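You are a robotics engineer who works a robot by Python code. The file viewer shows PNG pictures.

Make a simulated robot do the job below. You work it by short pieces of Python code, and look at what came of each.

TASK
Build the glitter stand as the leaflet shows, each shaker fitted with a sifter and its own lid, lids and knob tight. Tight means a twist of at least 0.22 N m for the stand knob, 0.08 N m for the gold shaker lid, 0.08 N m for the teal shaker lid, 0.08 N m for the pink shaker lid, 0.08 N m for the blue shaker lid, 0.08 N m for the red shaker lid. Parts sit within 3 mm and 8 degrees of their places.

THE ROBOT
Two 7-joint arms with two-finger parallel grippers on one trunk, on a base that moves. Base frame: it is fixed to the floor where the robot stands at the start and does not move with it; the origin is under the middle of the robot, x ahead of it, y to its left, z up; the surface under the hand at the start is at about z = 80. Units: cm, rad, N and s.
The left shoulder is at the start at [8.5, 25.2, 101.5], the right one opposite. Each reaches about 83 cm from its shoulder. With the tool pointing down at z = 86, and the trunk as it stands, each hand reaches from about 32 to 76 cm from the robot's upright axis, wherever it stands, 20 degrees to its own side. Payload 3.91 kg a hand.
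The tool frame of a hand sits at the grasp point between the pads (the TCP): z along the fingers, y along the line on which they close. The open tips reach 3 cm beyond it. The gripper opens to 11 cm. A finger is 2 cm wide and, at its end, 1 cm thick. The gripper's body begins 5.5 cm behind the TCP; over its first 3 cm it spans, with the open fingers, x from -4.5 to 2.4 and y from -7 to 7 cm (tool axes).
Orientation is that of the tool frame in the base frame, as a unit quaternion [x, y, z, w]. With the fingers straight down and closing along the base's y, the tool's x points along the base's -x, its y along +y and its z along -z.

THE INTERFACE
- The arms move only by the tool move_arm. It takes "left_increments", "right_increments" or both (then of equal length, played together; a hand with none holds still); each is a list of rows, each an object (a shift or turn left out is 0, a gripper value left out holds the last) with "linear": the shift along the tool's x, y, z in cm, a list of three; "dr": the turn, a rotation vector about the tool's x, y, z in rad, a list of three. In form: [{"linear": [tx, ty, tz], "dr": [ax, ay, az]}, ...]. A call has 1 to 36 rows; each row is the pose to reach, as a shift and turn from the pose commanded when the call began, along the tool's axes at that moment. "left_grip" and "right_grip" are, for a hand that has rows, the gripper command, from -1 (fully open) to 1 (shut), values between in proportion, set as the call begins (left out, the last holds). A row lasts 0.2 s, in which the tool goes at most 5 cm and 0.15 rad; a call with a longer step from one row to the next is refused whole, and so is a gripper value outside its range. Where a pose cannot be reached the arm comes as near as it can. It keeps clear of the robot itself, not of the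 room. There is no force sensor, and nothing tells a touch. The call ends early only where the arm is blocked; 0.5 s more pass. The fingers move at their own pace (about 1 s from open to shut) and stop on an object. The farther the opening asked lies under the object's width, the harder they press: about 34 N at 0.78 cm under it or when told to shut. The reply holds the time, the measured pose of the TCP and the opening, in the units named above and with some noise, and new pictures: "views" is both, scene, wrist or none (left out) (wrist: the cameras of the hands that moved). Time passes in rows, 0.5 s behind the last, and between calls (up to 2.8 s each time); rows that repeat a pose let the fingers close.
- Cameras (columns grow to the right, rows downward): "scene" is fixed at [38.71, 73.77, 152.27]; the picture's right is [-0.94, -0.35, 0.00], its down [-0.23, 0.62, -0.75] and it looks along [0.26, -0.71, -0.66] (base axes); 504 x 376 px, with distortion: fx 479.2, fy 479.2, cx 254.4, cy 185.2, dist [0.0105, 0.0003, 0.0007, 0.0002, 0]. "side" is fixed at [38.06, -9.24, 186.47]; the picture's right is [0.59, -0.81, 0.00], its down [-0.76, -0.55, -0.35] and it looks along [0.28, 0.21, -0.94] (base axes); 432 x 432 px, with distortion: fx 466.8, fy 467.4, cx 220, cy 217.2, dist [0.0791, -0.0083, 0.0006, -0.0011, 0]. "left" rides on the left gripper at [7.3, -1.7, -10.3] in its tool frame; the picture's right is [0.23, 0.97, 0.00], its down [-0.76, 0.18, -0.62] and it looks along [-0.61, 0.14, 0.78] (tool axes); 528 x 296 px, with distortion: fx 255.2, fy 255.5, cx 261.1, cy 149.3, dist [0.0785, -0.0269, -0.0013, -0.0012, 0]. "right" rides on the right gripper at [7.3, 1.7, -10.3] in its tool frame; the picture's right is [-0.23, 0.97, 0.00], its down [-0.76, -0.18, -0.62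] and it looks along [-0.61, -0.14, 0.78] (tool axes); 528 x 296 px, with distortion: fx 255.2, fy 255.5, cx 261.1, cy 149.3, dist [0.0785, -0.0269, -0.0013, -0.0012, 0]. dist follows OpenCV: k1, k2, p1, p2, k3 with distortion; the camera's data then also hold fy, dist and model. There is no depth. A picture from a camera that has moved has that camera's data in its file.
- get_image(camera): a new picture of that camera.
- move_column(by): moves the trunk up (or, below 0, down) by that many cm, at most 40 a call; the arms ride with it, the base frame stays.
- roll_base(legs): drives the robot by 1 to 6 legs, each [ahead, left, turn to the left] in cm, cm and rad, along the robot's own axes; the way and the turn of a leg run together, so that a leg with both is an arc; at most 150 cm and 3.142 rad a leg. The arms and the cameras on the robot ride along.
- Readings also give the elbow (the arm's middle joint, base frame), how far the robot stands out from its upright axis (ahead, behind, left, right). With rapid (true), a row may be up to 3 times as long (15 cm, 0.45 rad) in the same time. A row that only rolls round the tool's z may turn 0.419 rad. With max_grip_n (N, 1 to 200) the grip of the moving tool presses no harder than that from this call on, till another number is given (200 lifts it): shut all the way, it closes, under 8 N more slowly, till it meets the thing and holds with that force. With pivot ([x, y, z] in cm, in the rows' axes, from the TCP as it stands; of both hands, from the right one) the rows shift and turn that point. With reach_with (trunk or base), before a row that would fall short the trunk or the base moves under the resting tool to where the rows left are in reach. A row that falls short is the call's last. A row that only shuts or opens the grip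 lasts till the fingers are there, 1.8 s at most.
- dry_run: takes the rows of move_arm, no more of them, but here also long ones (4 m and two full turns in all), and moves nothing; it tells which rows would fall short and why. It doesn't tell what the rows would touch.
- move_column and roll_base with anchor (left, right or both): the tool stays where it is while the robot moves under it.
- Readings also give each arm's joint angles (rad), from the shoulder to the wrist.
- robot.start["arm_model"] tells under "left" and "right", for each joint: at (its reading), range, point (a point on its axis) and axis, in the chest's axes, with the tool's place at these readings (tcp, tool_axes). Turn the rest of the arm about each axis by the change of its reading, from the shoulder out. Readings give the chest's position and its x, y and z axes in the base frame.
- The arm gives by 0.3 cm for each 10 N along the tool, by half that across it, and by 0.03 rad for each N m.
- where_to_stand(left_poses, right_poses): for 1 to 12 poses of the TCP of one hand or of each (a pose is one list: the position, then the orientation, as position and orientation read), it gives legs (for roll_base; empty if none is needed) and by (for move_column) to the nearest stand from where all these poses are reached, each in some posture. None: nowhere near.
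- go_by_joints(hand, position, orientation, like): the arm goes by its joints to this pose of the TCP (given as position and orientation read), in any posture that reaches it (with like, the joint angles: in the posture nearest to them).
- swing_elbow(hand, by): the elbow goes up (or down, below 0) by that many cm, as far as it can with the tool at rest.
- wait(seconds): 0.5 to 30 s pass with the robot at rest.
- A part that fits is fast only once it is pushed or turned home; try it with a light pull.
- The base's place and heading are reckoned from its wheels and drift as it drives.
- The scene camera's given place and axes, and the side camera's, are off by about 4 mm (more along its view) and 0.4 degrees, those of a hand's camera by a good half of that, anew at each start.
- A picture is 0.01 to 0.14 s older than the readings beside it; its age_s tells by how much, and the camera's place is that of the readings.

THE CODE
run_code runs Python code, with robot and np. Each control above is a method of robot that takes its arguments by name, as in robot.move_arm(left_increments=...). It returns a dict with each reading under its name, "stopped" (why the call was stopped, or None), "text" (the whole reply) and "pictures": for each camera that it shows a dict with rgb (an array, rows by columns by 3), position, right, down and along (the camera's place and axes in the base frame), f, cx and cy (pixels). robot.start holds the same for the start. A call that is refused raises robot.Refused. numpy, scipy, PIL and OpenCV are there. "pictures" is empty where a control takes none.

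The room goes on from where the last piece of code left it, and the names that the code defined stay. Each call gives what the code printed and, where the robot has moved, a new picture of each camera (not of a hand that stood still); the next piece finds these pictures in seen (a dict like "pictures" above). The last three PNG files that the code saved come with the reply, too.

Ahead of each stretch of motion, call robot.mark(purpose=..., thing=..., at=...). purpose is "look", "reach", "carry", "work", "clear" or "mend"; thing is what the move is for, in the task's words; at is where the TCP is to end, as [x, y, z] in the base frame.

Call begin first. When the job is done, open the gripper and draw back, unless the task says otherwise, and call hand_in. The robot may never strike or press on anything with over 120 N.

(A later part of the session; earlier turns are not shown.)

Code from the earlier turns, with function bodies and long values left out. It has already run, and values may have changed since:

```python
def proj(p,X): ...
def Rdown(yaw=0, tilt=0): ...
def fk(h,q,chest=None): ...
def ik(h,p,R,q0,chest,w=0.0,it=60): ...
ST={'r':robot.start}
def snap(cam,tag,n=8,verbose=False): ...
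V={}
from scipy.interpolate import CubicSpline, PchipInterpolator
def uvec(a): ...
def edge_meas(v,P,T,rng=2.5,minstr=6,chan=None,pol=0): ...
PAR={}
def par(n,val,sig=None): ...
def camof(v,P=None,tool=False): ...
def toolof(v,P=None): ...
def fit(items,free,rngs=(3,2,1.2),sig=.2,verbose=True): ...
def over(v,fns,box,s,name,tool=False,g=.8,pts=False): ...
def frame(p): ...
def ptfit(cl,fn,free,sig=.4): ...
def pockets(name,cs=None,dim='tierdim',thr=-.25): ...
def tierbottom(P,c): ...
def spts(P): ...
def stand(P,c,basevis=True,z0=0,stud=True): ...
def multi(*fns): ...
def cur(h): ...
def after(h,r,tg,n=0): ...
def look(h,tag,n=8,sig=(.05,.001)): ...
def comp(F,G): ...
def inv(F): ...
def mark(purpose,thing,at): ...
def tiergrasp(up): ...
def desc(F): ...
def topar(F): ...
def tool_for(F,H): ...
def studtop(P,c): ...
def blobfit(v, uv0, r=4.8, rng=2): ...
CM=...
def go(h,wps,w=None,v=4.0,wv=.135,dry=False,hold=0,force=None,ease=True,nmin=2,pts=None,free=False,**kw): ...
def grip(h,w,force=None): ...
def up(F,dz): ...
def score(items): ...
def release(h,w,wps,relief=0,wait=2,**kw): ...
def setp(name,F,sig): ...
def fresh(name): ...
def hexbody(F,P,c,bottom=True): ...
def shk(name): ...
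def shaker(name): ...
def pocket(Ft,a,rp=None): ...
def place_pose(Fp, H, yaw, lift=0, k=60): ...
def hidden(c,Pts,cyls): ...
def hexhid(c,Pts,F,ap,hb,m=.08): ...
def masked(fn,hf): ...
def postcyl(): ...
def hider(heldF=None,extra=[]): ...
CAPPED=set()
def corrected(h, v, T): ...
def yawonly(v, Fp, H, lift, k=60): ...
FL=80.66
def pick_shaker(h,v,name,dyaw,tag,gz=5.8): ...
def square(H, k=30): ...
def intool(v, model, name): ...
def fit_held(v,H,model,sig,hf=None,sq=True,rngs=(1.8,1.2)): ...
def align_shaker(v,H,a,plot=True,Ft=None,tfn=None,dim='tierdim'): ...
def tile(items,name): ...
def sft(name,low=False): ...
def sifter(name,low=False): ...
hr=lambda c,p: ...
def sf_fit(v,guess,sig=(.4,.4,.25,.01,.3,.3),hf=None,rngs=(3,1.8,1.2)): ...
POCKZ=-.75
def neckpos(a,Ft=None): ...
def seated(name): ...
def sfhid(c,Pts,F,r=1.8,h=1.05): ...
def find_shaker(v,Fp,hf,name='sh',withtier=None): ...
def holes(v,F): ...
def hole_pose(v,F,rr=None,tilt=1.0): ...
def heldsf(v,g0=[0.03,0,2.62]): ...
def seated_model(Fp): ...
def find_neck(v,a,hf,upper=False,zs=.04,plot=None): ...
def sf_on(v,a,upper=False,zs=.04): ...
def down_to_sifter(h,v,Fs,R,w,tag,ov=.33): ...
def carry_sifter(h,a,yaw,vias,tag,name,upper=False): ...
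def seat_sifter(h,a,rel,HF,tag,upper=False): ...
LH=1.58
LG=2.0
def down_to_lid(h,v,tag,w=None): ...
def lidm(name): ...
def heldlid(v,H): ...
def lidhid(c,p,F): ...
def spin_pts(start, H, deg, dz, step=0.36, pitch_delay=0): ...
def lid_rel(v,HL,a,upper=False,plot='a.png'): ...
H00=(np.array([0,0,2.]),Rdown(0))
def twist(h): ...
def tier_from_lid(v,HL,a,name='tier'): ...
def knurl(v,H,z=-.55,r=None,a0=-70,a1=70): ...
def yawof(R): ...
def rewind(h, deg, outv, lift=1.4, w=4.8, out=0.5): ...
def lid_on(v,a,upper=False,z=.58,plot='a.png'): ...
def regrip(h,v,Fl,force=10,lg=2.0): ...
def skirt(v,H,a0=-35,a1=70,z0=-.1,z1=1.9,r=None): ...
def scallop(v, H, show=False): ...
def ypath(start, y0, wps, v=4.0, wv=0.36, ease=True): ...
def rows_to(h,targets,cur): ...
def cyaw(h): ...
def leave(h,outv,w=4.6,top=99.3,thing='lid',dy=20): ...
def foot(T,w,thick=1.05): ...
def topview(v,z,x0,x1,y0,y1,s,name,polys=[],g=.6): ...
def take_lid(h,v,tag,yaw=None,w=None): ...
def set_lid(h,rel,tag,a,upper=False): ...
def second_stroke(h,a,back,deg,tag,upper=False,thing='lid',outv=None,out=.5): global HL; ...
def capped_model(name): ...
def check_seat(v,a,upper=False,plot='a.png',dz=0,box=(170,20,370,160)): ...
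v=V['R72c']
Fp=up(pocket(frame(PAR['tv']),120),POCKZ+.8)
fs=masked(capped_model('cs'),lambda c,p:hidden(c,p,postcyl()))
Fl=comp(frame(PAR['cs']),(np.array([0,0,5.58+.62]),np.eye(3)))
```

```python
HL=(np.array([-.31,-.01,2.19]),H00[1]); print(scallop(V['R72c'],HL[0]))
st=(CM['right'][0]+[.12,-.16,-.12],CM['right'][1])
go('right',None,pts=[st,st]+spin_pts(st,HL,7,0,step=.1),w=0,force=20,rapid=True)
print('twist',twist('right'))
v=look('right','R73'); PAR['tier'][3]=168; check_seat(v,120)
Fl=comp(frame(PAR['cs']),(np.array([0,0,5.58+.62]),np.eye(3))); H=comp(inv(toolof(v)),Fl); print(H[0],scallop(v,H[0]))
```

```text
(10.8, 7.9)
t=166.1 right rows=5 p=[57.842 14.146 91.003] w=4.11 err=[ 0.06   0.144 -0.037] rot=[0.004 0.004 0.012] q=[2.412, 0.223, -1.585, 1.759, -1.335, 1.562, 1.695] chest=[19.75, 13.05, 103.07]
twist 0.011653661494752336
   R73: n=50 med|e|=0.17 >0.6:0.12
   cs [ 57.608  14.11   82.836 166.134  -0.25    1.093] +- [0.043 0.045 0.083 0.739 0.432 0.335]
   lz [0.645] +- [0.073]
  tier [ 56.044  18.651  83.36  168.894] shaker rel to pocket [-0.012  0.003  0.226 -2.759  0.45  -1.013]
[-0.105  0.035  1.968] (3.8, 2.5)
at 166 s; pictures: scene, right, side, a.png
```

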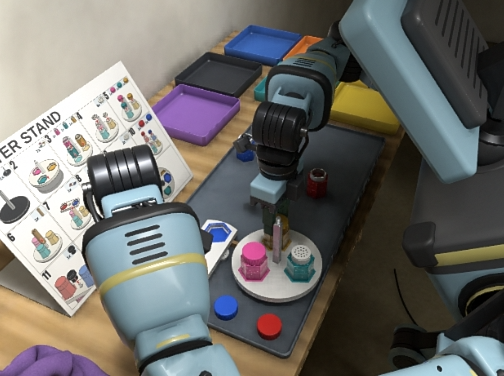

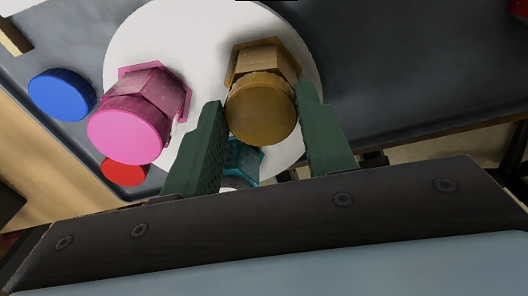

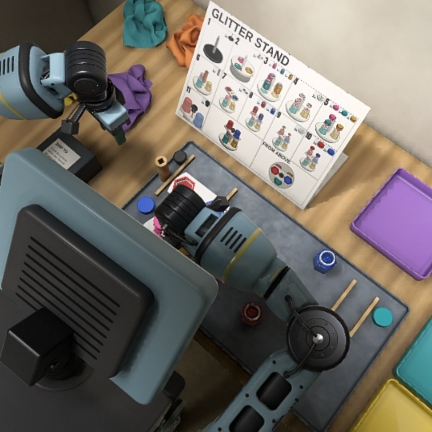

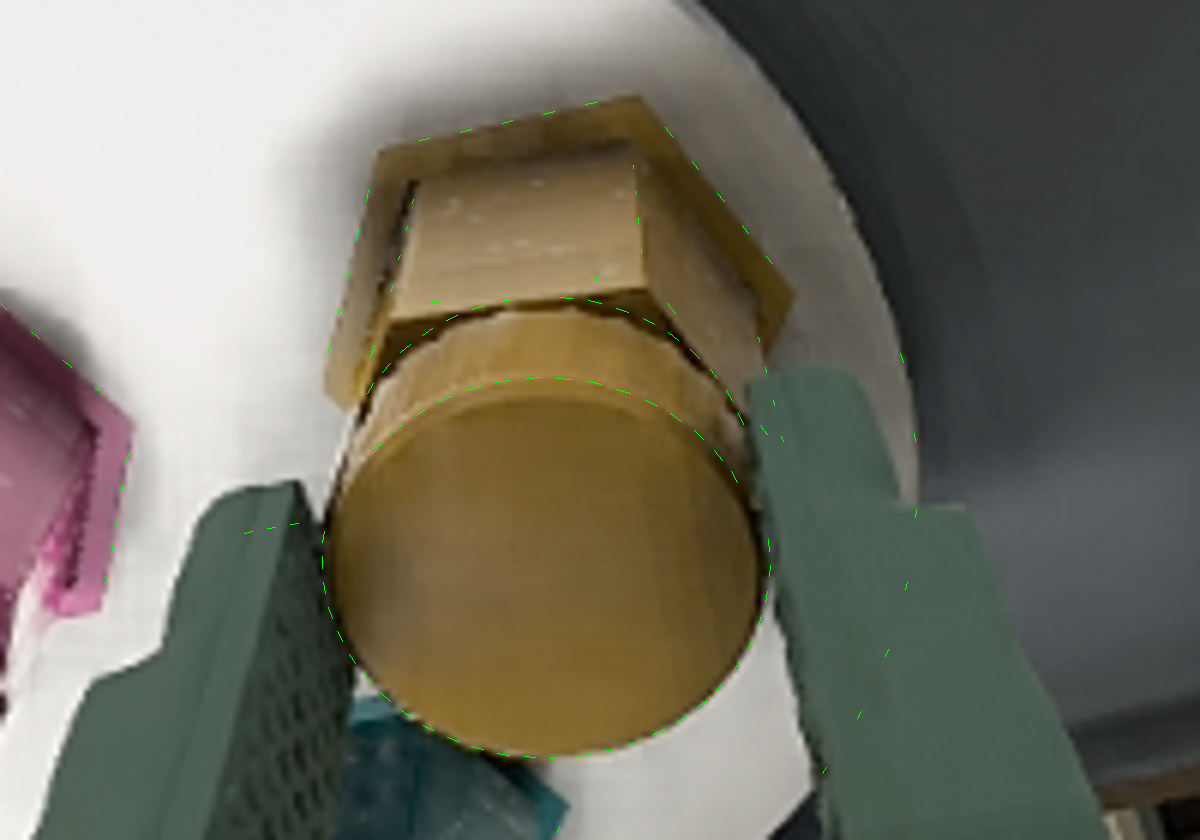

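```python
CAPPED.add('gold'); PAR['tier'][:]=[55.92,18.66,83.35,168.9,0,0]
sd=snap('side','side73',6)
TL=np.array([71.3,-28.85,FL+LH+LG])
topview(sd,81.8,60,82,-38,-16,40,'a.png',foot((TL,Rdown(-96.6)),5.4),g=.8)
def chest(): r=ST['r']; return np.array(r['chest position']),np.array(r['chest axes']).T
q0=ST['r']['right_joint angles']
print(fk('right',q0,chest())[0])
for yw in(-96.6,-75,60,83): print(yw,ik('right',TL,Rdown(yw),[1.5,.8,-1.3,1.5,-1.5,1.7,-1.57-np.radians(yw+6.5)*.9],chest(),.05)[:3])
```

```text
[57.614 14.028 91.128]
-96.6 (array([ 2.07 ,  0.987, -1.367,  1.409, -1.648,  1.673, -1.045]), np.float64(1.464821375527116e-14), np.float64(1.5978895743591306e-16))
-75 (array([ 2.071,  0.987, -1.368,  1.409, -1.647,  1.673, -1.422]), np.float64(2.040878629308206e-14), np.float64(2.1640097473389564e-16))
60 (array([ 2.155,  0.994, -1.498,  1.41 , -1.591,  1.622, -2.982]), np.float64(0.0062343113101281395), np.float64(0.7929622439653295))
83 (array([ 2.153,  0.994, -1.494,  1.41 , -1.593,  1.624, -2.982]), np.float64(0.00937771060237439), np.float64(1.1943114855127117))
at 166 s; pictures: a.png
```

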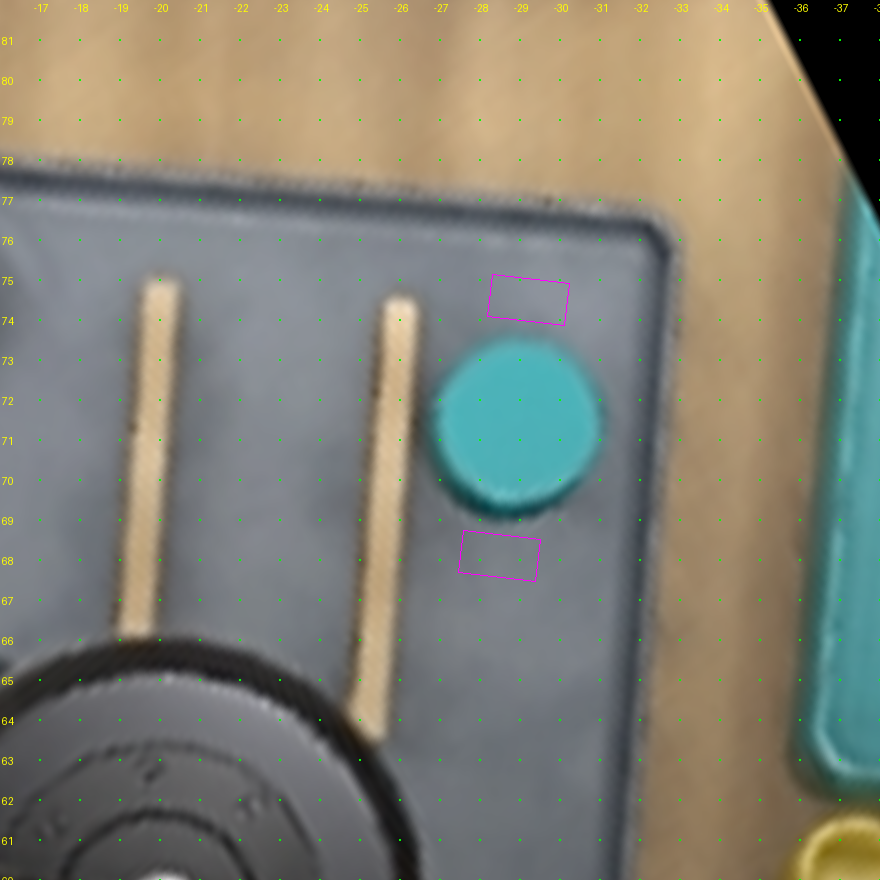

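```python
leave('right',uvec(289),4.7,top=94.2,thing='gold shaker lid',dy=8)
y0=cyaw('right'); print(y0)
mark('reach','teal shaker lid',TL)
pts=ypath(CM['right'],y0,[([64,-7,95],-135),([70.6,-26.5,92],-94),(TL+[0,0,3.6],-93,2.2)],v=4.2,wv=.14)
go('right',None,pts=pts,w=5.4)
v=look('right','R74')
par('lv',[TL[0],TL[1],FL+LH,0,0,0],[.4,.4,.06,.01,.05,.05]); fit([(v,lidm('lv'))],['lv'],(6,3,1.8,1.2))
over(v,[lidm('lv')],(100,0,440,200),4,'a.png')
```

```text
t=168.2 right rows=7 p=[58.126 13.342 94.119] w=4.68 err=[ 0.019  0.286 -0.081] rot=[-0.002 -0.    -0.002] q=[2.447, 0.241, -1.536, 1.74, -1.297, 1.625, 1.546] chest=[19.77, 13.03, 103.07]
-181.99999999999997
Traceback (most recent call last):
  File "code107", line 6, in <module>
    go('right',None,pts=pts,w=5.4)
    ~~^^^^^^^^^^^^^^^^^^^^^^^^^^^^
  File "code31", line 13, in go
    r=robot.move_arm(**a,**kw); ST['r']=r; after(h,r,pts[-1],len(rows))
Refused: row 8 steps farther than a row can; nothing moved
at 168 s; pictures: scene, right, side
```

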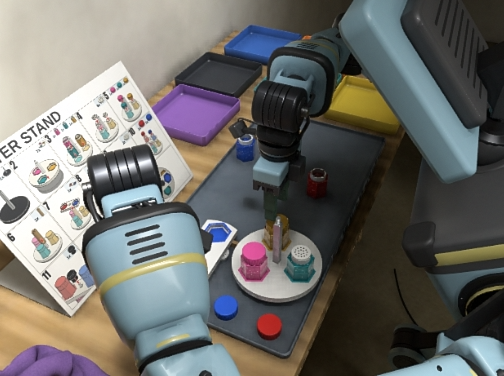

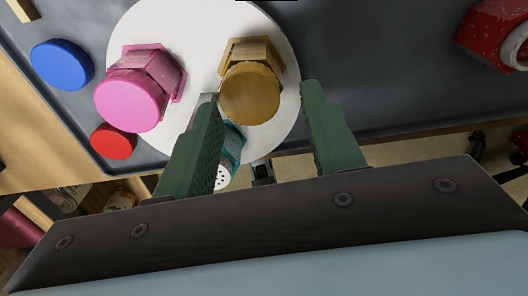

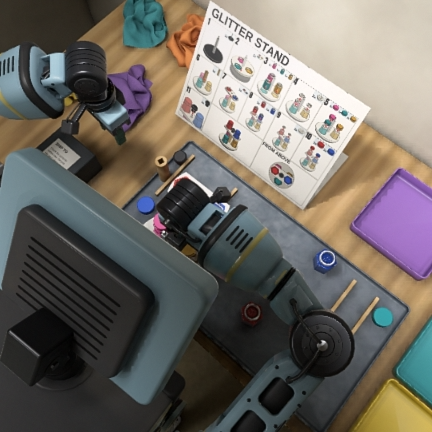

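```python
v=look('right','R73b'); check_seat(v,120,plot='b.png')
def ypath(start,y0,wps,v=4.,wv=.36,ease=True):
    # waypoints (p, yaw in deg[, v]); the yaw may wind more than half a turn
    lim=.41 if wv>.15 else .147
    P=[start[0]]+[np.array(w[0],float) for w in wps]; Y=[y0]+[w[1] for w in wps]; cost=[0]
    for i,w in enumerate(wps):
        vv=w[2] if len(w)>2 else v
        cost.append(cost[-1]+max(np.linalg.norm(P[i+1]-P[i])/vv,abs(np.radians(Y[i+1]-Y[i]))/wv,1e-3))
    cost=np.array(cost); T=cost[-1]; A=np.c_[np.array(P),Y]
    f=PchipInterpolator(cost,A,axis=0) if len(P)>2 else (lambda s:A[0]+(A[1]-A[0])*s/T)
    n=max(2,int(np.ceil(T+(1.5 if ease else 0))))
    while True:
        wg=np.ones(n)
        if ease and n>2:
            wg[0]=wg[-1]=.45
            if n>5: wg[0]=wg[-1]=.35; wg[1]=wg[-2]=.8
        X=np.array([A[0]]+[f(s) for s in np.clip(np.cumsum(wg)/wg.sum()*T,0,T)]); D=np.diff(X,axis=0)
        if np.linalg.norm(D[:,:3],axis=1).max()<4.9 and np.abs(np.radians(D[:,3])).max()<lim: break
        n+=1
    return [(x[:3],Rdown(x[3])) for x in X[1:]]
mark('reach','teal shaker lid',TL)
pts=ypath(CM['right'],y0,[([64,-7,95],-138),([70.6,-26.5,92],-96),(TL+[0,0,3.6],-93,2.2)],v=4.2,wv=.14)
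go('right',None,pts=pts,w=5.4)
v=look('right','R74')
par('lv',[TL[0],TL[1],FL+LH,0,0,0],[.4,.4,.06,.01,.05,.05]); fit([(v,lidm('lv'))],['lv'],(6,3,1.8,1.2))
over(v,[lidm('lv')],(100,0,440,200),4,'a.png')
```

```text
R73b: n=71 med|e|=0.13 >0.6:0.06
   cs [ 57.547  14.223  82.619 166.751  -0.245  -0.305] +- [0.038 0.025 0.082 0.413 0.262 0.353]
   lz [0.633] +- [0.07]
  tier [ 55.966  18.767  83.368 169.013] shaker rel to pocket [-0.021  0.008  0.001 -2.262  0.184  0.356]
t=171.9 right rows=17 p=[ 71.201 -28.77   87.693] w=5.39 err=[-0.099  0.08  -0.147] rot=[-0.003  0.005 -0.001] q=[2.22, 0.988, -1.496, 1.4, -1.567, 1.691, -1.105] chest=[19.82, 13.14, 103.26]
   R74: n=55 med|e|=0.31 >0.6:0.20
   lv [ 71.27  -28.726  82.088   0.      0.002  -0.   ] +- [0.009 0.016 0.036 0.01  0.05  0.05 ]
at 172 s; pictures: scene, right, side, b.png, a.png
```

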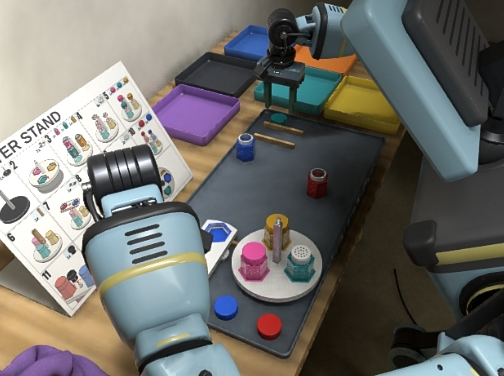

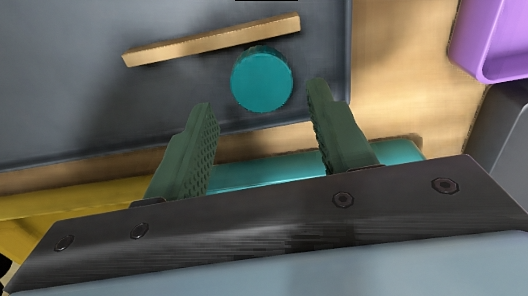

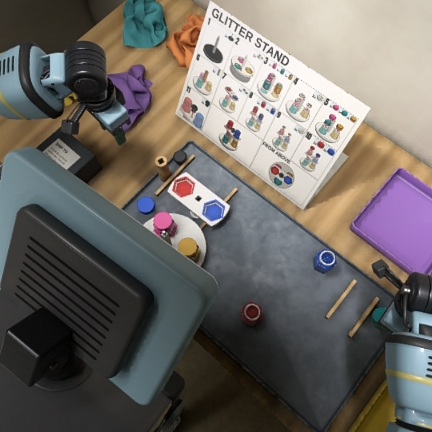

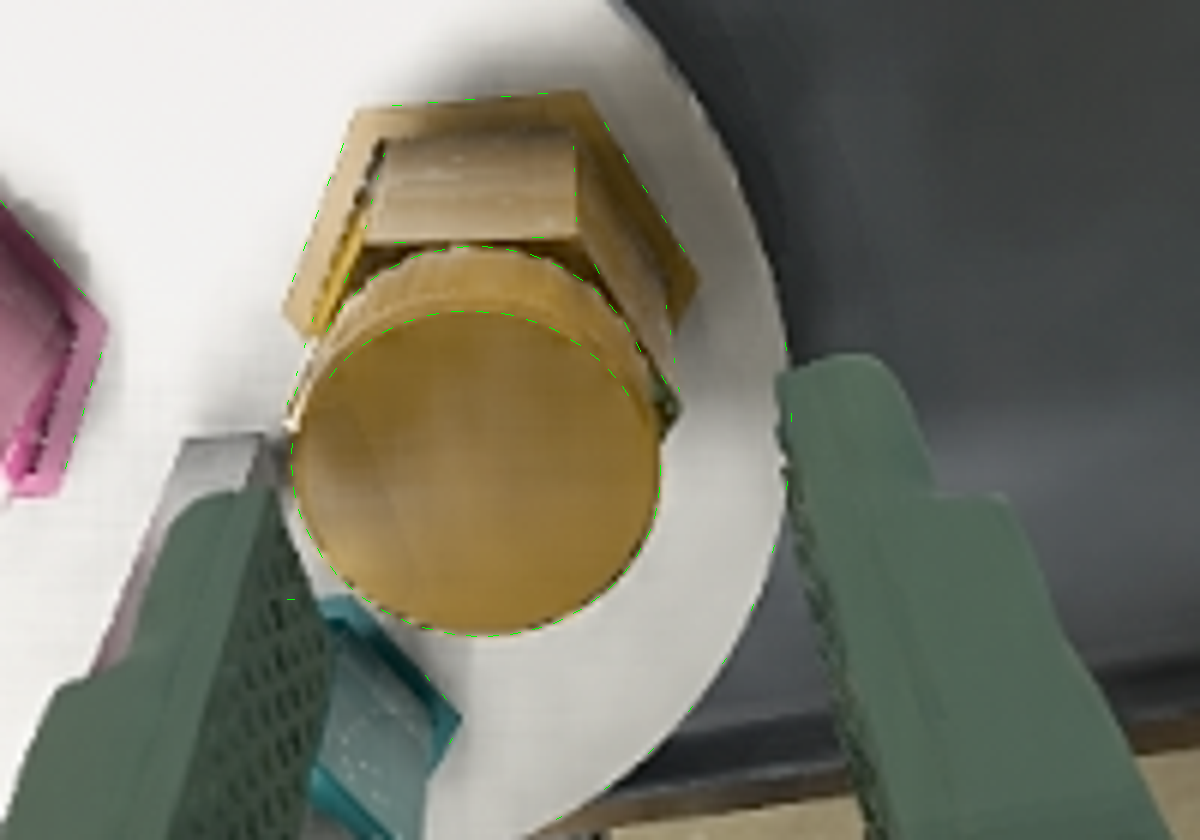

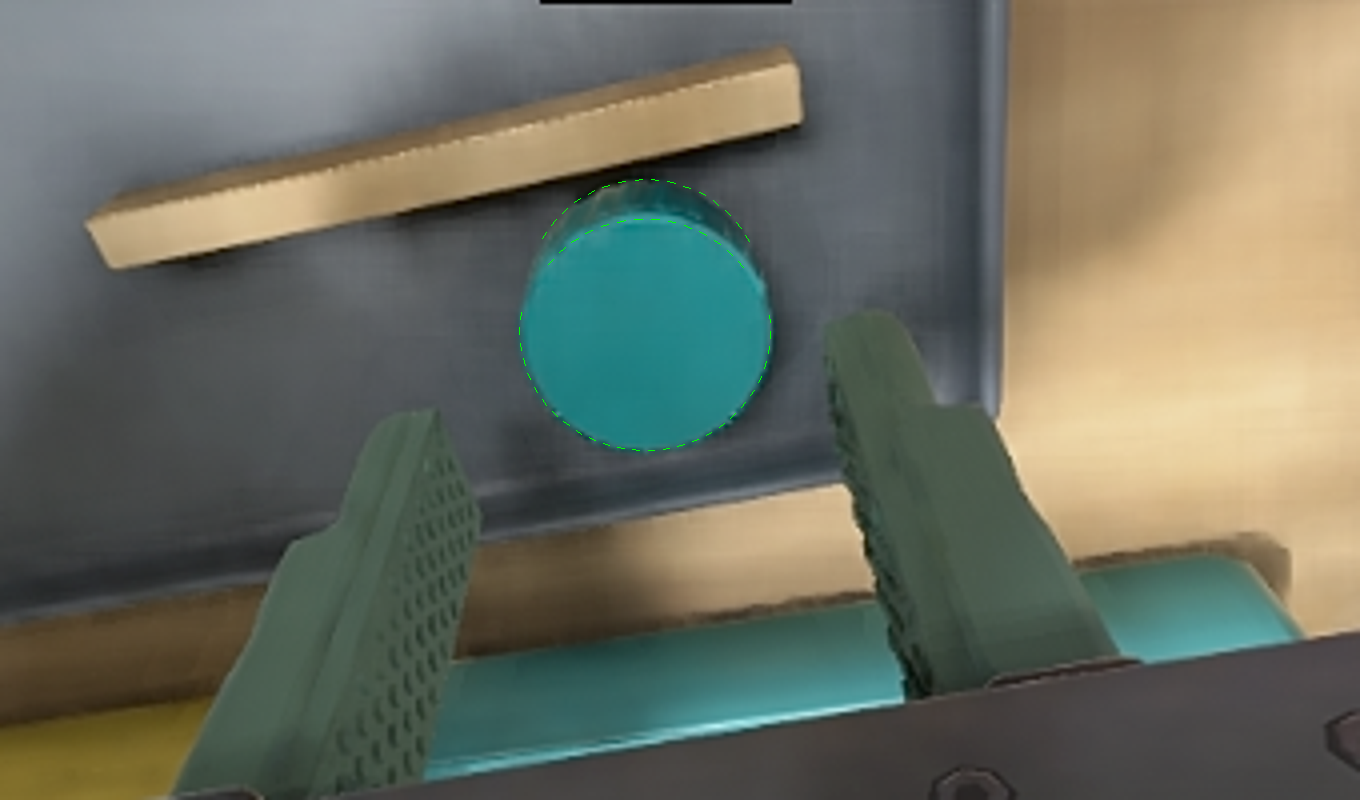

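```python
def lid_multi(v,name='lv',dzs=(-.3,-.15,0,.15,.3),sig=[.3,.3,.3,.01,.05,.05],fn=None):
    # restarts along the line of sight, keeps the best
    p0=PAR[name].copy(); c=camof(v); d=p0[:3]-c['position']; d/=abs(d[2]); out=[]; fn=fn or lidm(name)
    for dz in dzs:
        q=p0.copy(); q[:3]+=d*dz; par(name,q,sig); fit([(v,fn)],[name],(1.3,1.2),verbose=False); out.append((score(v,fn),PAR[name].copy()))
    out.sort(key=lambda a:-a[0]); PAR[name]=out[0][1]; print('  multi',[(round(s,1),round(p[2],2)) for s,p in out])
def score(v,fn):
    c=camof(v); s=0
    for k in fn(PAR,c):
        o=k[2] if len(k)>2 else {}
        uv,n,ok=edge_meas(dict(c),k[0],k[1],1.2,o.get('minstr',6),None,0)
        if 'vis' in o: ok&=o['vis']
        e=((proj(c,k[0])-uv)*n).sum(1)[ok]; s+=np.exp(-(e/.3)**2/2).sum()
    return s
lid_multi(v); print(PAR['lv'])
PAR['lv'][2]=max(PAR['lv'][2],82.05)
v,H=take_lid('right',v,'R75')
lid_multi(v); H=comp(inv(toolof(v)),frame(PAR['lv'])); print(H[0])
over(v,[lidm('lv')],(170,20,370,160),6,'a.png')
```

```text
multi [(np.float64(36.5), np.float64(81.97)), (np.float64(36.5), np.float64(81.96)), (np.float64(36.5), np.float64(81.98)), (np.float64(36.4), np.float64(81.96)), (np.float64(36.4), np.float64(81.96))]
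[ 71.259 -28.774  81.97    0.      0.003   0.   ]
t=173.4 right rows=5 p=[ 71.214 -28.853  84.097] w=5.39 err=[-0.144  0.    -0.1  ] rot=[-0.003  0.005 -0.003] q=[2.161, 0.993, -1.527, 1.408, -1.585, 1.607, -1.101] chest=[19.7, 13.01, 103.48]
   R75: n=56 med|e|=0.31 >0.6:0.20
   lv [ 71.282 -28.851  82.17    0.      0.006   0.001] +- [0.009 0.017 0.031 0.01  0.05  0.05 ]
 in tool [0.014 0.077 1.926]
  multi [(np.float64(30.3), np.float64(82.19)), (np.float64(30.3), np.float64(82.18)), (np.float64(30.3), np.float64(82.19)), (np.float64(30.1), np.float64(82.16)), (np.float64(29.8), np.float64(82.2))]
[0.026 0.079 1.902]
at 173 s; pictures: scene, right, side, a.png
```

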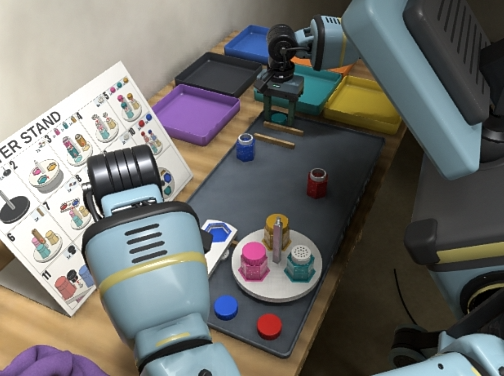

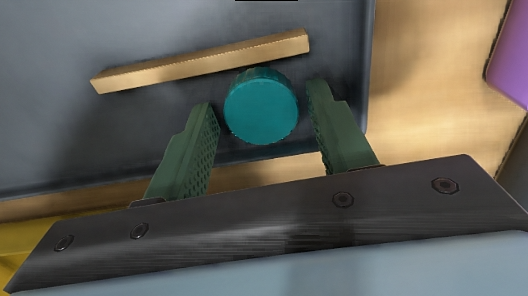

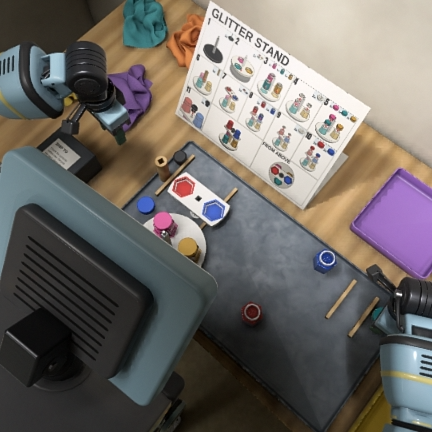

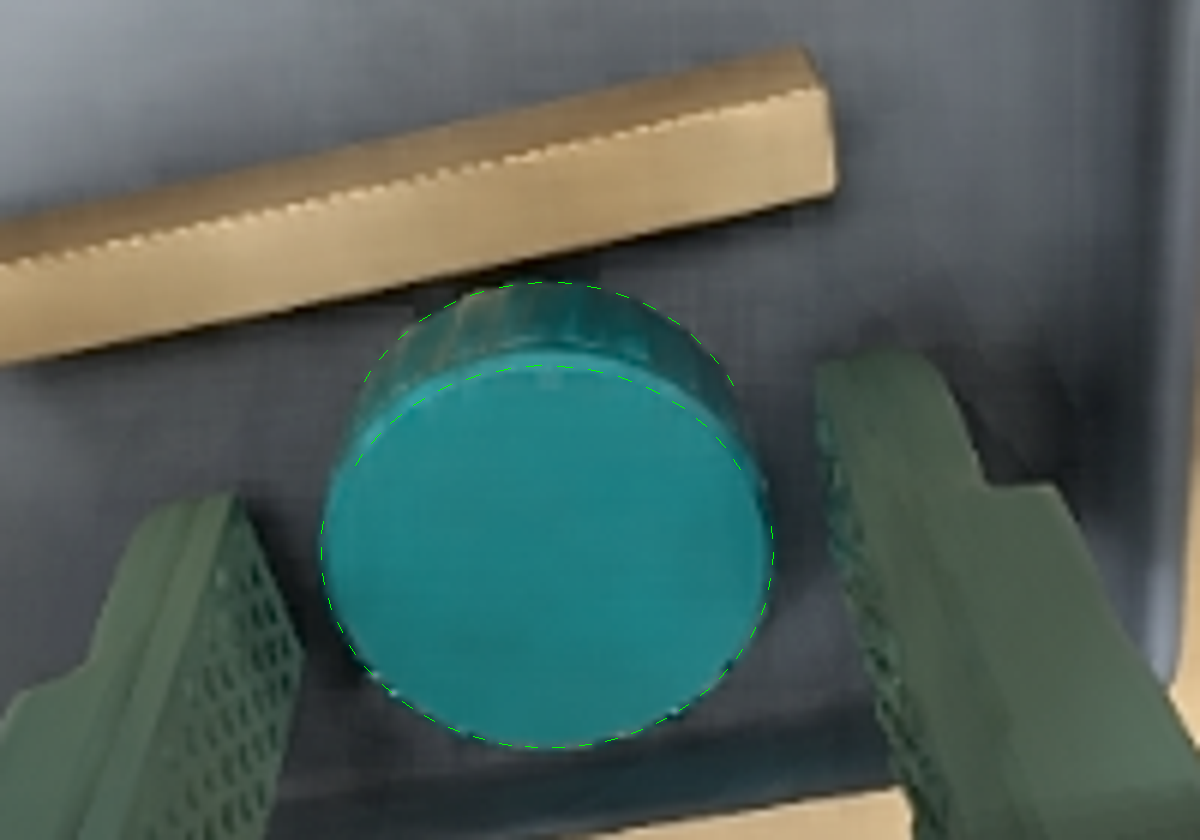

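```python
grip('right',0,10); assert 4.0<ST['r']['right_grip_width']<4.25
v=look('right','R76'); HL,_=heldlid(v,H)
N=neckpos(0); print(N)
for yw in (55,65,72): print(yw,ik('right',N+[0,0,4],Rdown(yw),[2.24,.2,-1.37,1.75,-1.47,1.77,-2.7],chest(),0)[:3])
YW=62
T=N+[0,0,.3+.55+1.6]-Rdown(YW)@HL[0]; print(T)
y0=cyaw('right'); print(y0)
pts=ypath(CM['right'],y0,[(CM['right'][0]+[0,0,3],y0,1.5),([68.5,-23,92.5],y0+22),([57,-2,94],-5),([50.6,13,93.6],52),(T+[-.3,-.8,.3],YW-1,2.5),(T,YW,1)],wv=.14)
for p,R in pts: print(p,round(yawof(R)))
go('right',None,pts=pts,dry=True)
```

```text
t=174.5 right rows=1 p=[ 71.139 -28.79   84.099] w=4.11 err=[-0.218  0.064 -0.098] rot=[ 0.    -0.002 -0.004] q=[2.159, 0.997, -1.525, 1.414, -1.585, 1.6, -1.1] chest=[19.69, 13.02, 103.48]
   R76: n=47 med|e|=0.24 >0.6:0.11
   ih [-0.02  -0.003 -1.901 -0.    -0.001  0.302] +- [0.016 0.008 0.03  0.01  0.05  0.306]
 lid in tool [ 0.02  -0.003  1.901] [-0.005  0.    -1.   ]
[51.216 19.583 88.18 ]
55 (array([ 2.254,  0.04 , -1.38 ,  1.801, -1.446,  1.74 , -2.323]), np.float64(1.5420454906679807e-08), np.float64(2.328579179181076e-10))
65 (array([ 2.248,  0.038, -1.375,  1.801, -1.45 ,  1.746, -2.497]), np.float64(1.170292164387407e-09), np.float64(2.3751566710680147e-11))
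72 (array([ 2.245,  0.038, -1.372,  1.801, -1.453,  1.75 , -2.619]), np.float64(1.2035659867700305e-09), np.float64(2.4556031654282588e-11))
[51.223 19.602 92.531]
-92.99999999999999
[ 71.358 -28.854  84.572] -93
[ 71.358 -28.854  85.481] -93
[ 71.358 -28.854  86.721] -93
[ 71.189 -28.502  88.212] -92
[ 70.413 -26.887  90.13 ] -85
[ 69.336 -24.676  91.811] -77
[ 68.319 -22.646  92.559] -70
[ 67.315 -20.746  92.843] -63
[ 66.221 -18.755  93.093] -57
[ 65.062 -16.696  93.31 ] -51
[ 63.86  -14.59   93.496] -44
[ 62.641 -12.461  93.651] -38
[ 61.428 -10.331  93.776] -31
[60.246 -8.223 93.873] -25
[59.118 -6.161 93.942] -19
[58.07  -4.166 93.984] -12
[57.124 -2.262 94.   ] -6
[56.226 -0.461 93.996] 1
[55.273  1.255 93.982] 8
[54.306  2.91  93.957] 15
[53.367  4.527 93.923] 22
[52.501  6.131 93.878] 29
[51.748  7.744 93.824] 36
[51.152  9.39  93.76 ] 42
[50.755 11.093 93.688] 47
[50.601 12.876 93.606] 52
[50.643 14.982 93.433] 56
[50.763 17.214 93.136] 59
[50.921 18.79  92.835] 61
[51.116 19.435 92.624] 62
[51.223 19.602 92.531] 62
31 rows: every row is in reach
at 175 s; pictures: scene, right, side
```

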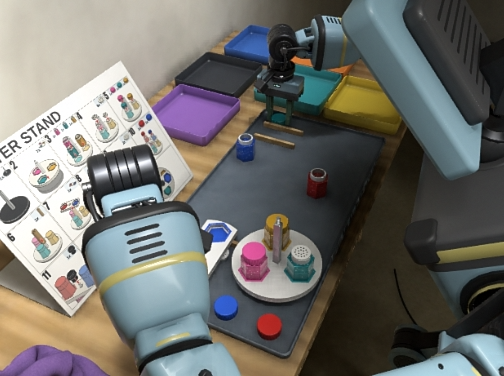

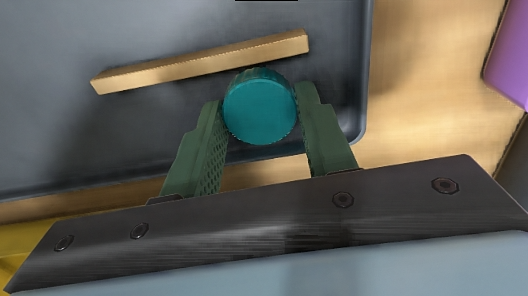

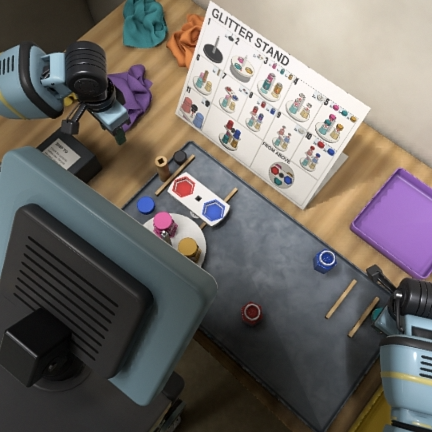

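```python
YW=80
T=N+[0,0,.3+.55+1.6]-Rdown(YW)@HL[0]
pts=ypath(CM['right'],y0,[(CM['right'][0]+[0,0,3],y0,1.5),([68.5,-23,92.5],y0+22),([57,-2,94],0),([50.4,13,93.6],66),(T+[-.35,-.8,.3],YW-1,2.5),(T,YW,1)],wv=.23)
t=go('right',None,pts=pts,dry=True); assert 'every row is in reach' in t
mark('carry','teal shaker lid',T-[0,0,1.6])
go('right',None,pts=pts,rapid=True)
v=look('right','R77'); rel,HL=lid_rel(v,HL,0)
```

```text
20 rows: every row is in reach
t=178.8 right rows=20 p=[51.351 19.861 92.569] w=4.11 err=[0.135 0.257 0.038] rot=[-0.001  0.006 -0.003] q=[2.271, 0.038, -1.374, 1.794, -1.426, 1.744, -2.756] chest=[19.7, 13.02, 103.11]
   R77: n=45 med|e|=0.13 >0.6:0.09
   ih [-0.024 -0.004 -1.907 -0.     0.001  0.087] +- [0.015 0.007 0.026 0.01  0.05  0.25 ]
 lid in tool [ 0.024 -0.004  1.907] [-0.002 -0.    -1.   ]
   R77: n=39 med|e|=0.07 >0.6:0.00
   R77: n=27 med|e|=0.20 >0.6:0.15
   tv [ 56.039  18.773  83.499 169.115  -0.017   0.028] +- [0.01  0.01  0.025 0.117 0.092 0.089]
   so [-0.051  0.011  0.008 -0.475] +- [0.015 0.018 0.037 0.435]
rel [-0.042  0.175  2.323] lid top above tier 7.162644656605181 tier [ 56.039  18.773  83.499 169.115]
at 179 s; pictures: scene, right, side, a.png
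```

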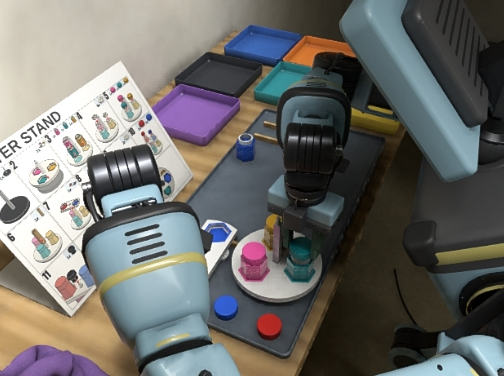

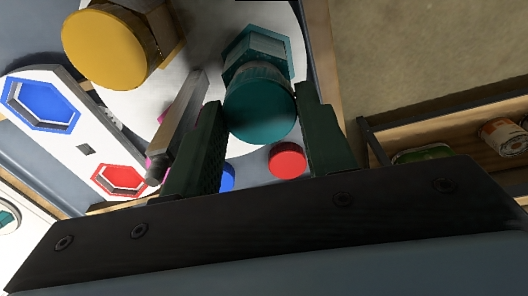

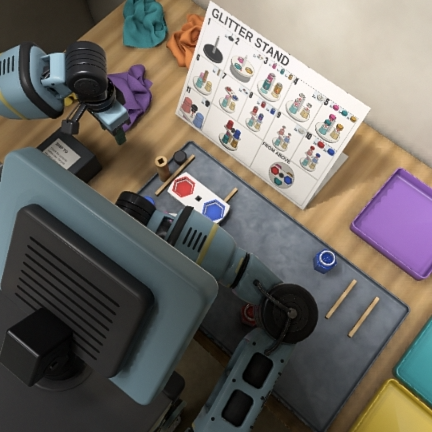

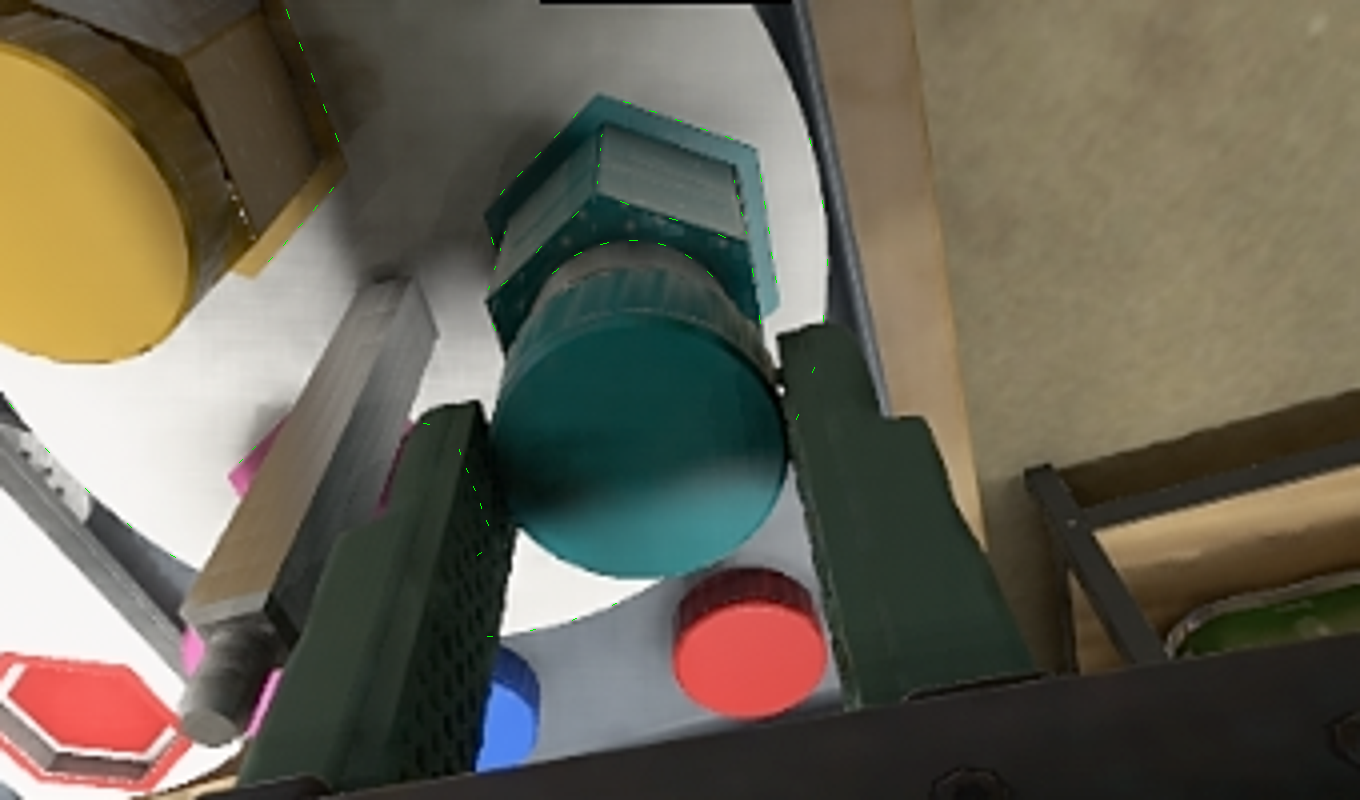

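```python
go('right',[(CM['right'][0]-[rel[0],rel[1],rel[2]-2.02],CM['right'][1])],v=.3,ease=False)
v=look('right','R78'); rel,HL=lid_rel(v,HL,0)
assert np.hypot(*rel[:2])<.12
rel,HL=set_lid('right',rel,'R79',0)
```

```text
t=179.5 right rows=2 p=[51.444 19.59  92.154] w=4.11 err=[ 0.185  0.162 -0.074] rot=[ 0.001  0.004 -0.004] q=[2.264, 0.047, -1.379, 1.805, -1.433, 1.74, -2.756] chest=[19.69, 13.02, 103.11]
   R78: n=43 med|e|=0.11 >0.6:0.05
   ih [-0.026 -0.003 -1.91   0.     0.001  0.128] +- [0.014 0.007 0.026 0.01  0.05  0.251]
 lid in tool [ 0.026 -0.003  1.91 ] [-0.002 -0.    -1.   ]
   R78: n=40 med|e|=0.08 >0.6:0.00
   R78: n=22 med|e|=0.30 >0.6:0.14
   tv [ 56.064  18.716  83.422 169.114  -0.019   0.015] +- [0.01  0.01  0.025 0.101 0.092 0.088]
   so [-0.029  0.022  0.012 -0.557] +- [0.019 0.021 0.038 0.484]
rel [ 0.052 -0.03   1.979] lid top above tier 6.82219173458148 tier [ 56.064  18.716  83.422 169.114]
t=180.6 right rows=4 p=[51.367 19.616 91.017] w=4.11 err=[0.16  0.159 0.028] rot=[ 0.002  0.004 -0.005] q=[2.246, 0.047, -1.395, 1.813, -1.454, 1.724, -2.751] chest=[19.67, 13.01, 103.12]
   R79: n=46 med|e|=0.10 >0.6:0.04
   ih [-0.027 -0.005 -1.912  0.    -0.001  0.092] +- [0.014 0.007 0.025 0.01  0.05  0.249]
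 lid in tool [ 0.027 -0.005  1.912] [-0.002  0.    -1.   ]
   R79: n=42 med|e|=0.05 >0.6:0.00
   R79: n=20 med|e|=0.15 >0.6:0.05
   tv [ 56.099  18.675  83.368 169.049  -0.017   0.003] +- [0.01  0.009 0.021 0.095 0.09  0.084]
   so [ 0.041  0.011 -0.001 -0.901] +- [0.015 0.02  0.037 0.427]
rel [0.008 0.009 0.908] lid top above tier 5.737029040109292 tier [ 56.099  18.675  83.368 169.049]
at 181 s; pictures: scene, right, side, a.png
```

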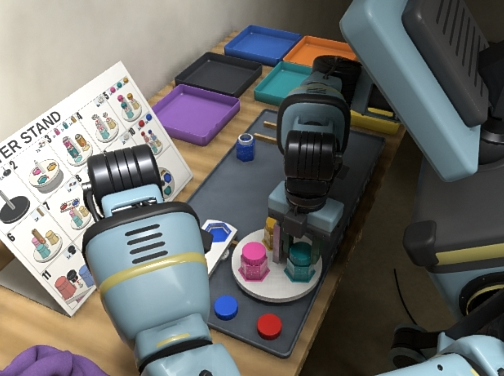

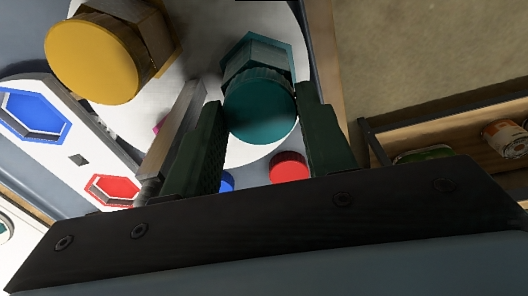

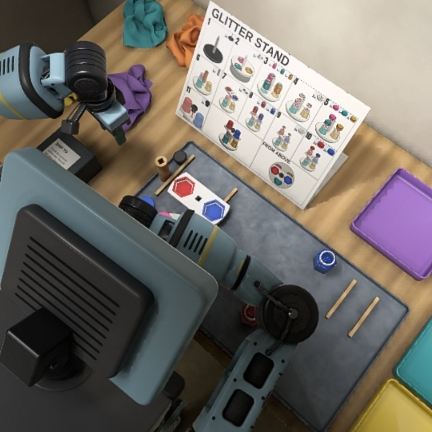

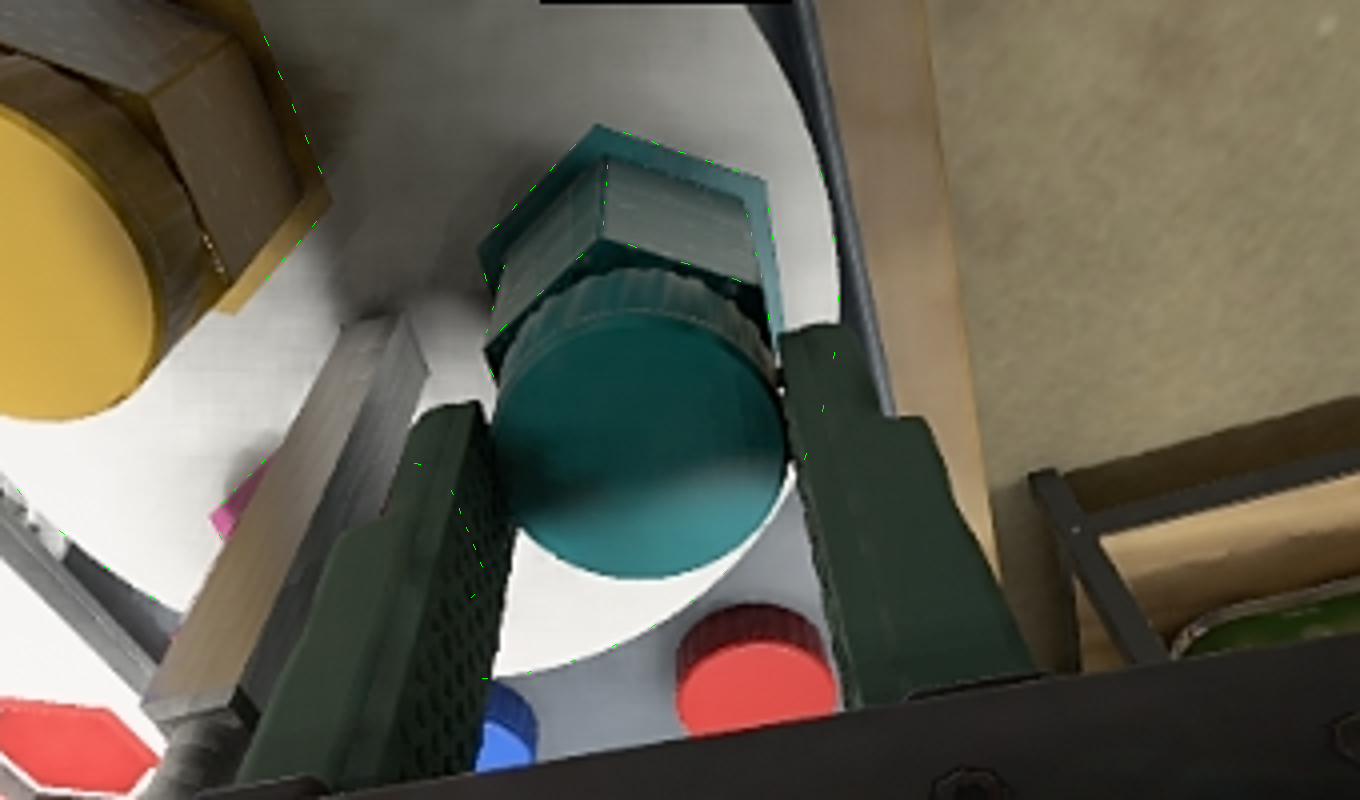

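```python
PAR['tier'][:]=[56.05,18.68,83.35,169.05,0,0]
pts=spin_pts(CM['right'],H00,331,-.22,step=.36)
t=go('right',None,pts=pts,dry=True); assert 'every row is in reach' in t
mark('work','teal shaker lid',pts[-1][0])
go('right',None,pts=pts,rapid=True)
print('twist',twist('right'))
v=look('right','R80'); rel,HL=lid_rel(v,HL,0)
print(scallop(V['R79'],HL[0]),scallop(v,HL[0]))
check_seat(v,0,plot='b.png')
```

```text
18 rows: every row is in reach
t=184.5 right rows=18 p=[51.21  19.649 90.739] w=4.11 err=[ 0.003  0.191 -0.03 ] rot=[ 0.     0.    -0.007] q=[2.672, 0.037, -1.787, 1.817, -1.119, 1.285, 2.904] chest=[19.83, 12.99, 103.17]
twist -0.007124413591822268
   R80: n=46 med|e|=0.13 >0.6:0.02
   ih [-0.022 -0.002 -1.898 -0.     0.001  0.079] +- [0.013 0.008 0.025 0.01  0.05  0.244]
 lid in tool [ 0.022 -0.002  1.898] [-0.001 -0.    -1.   ]
   R80: n=40 med|e|=0.10 >0.6:0.00
   R80: n=14 med|e|=0.13 >0.6:0.14
   tv [ 55.93   18.684  83.367 168.955  -0.009  -0.015] +- [0.008 0.009 0.021 0.098 0.095 0.09 ]
   so [ 0.021  0.012 -0.002 -0.529] +- [0.018 0.024 0.039 0.54 ]
rel [0.018 0.034 0.648] lid top above tier 5.474337554693449 tier [ 55.93   18.684  83.367 168.955]
(6.8, 9.6) (7.6, 9.6)
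   R80: n=60 med|e|=0.18 >0.6:0.13
   cs [ 51.192  19.556  82.647 166.091  -0.558   0.381] +- [0.024 0.041 0.07  0.465 0.343 0.274]
   lz [0.647] +- [0.059]
  tier [ 55.932  18.685  83.368 168.968] shaker rel to pocket [ 0.026  0.052  0.03  -2.876  0.612 -0.275]
at 184 s; pictures: scene, right, side, a.png, b.png
```

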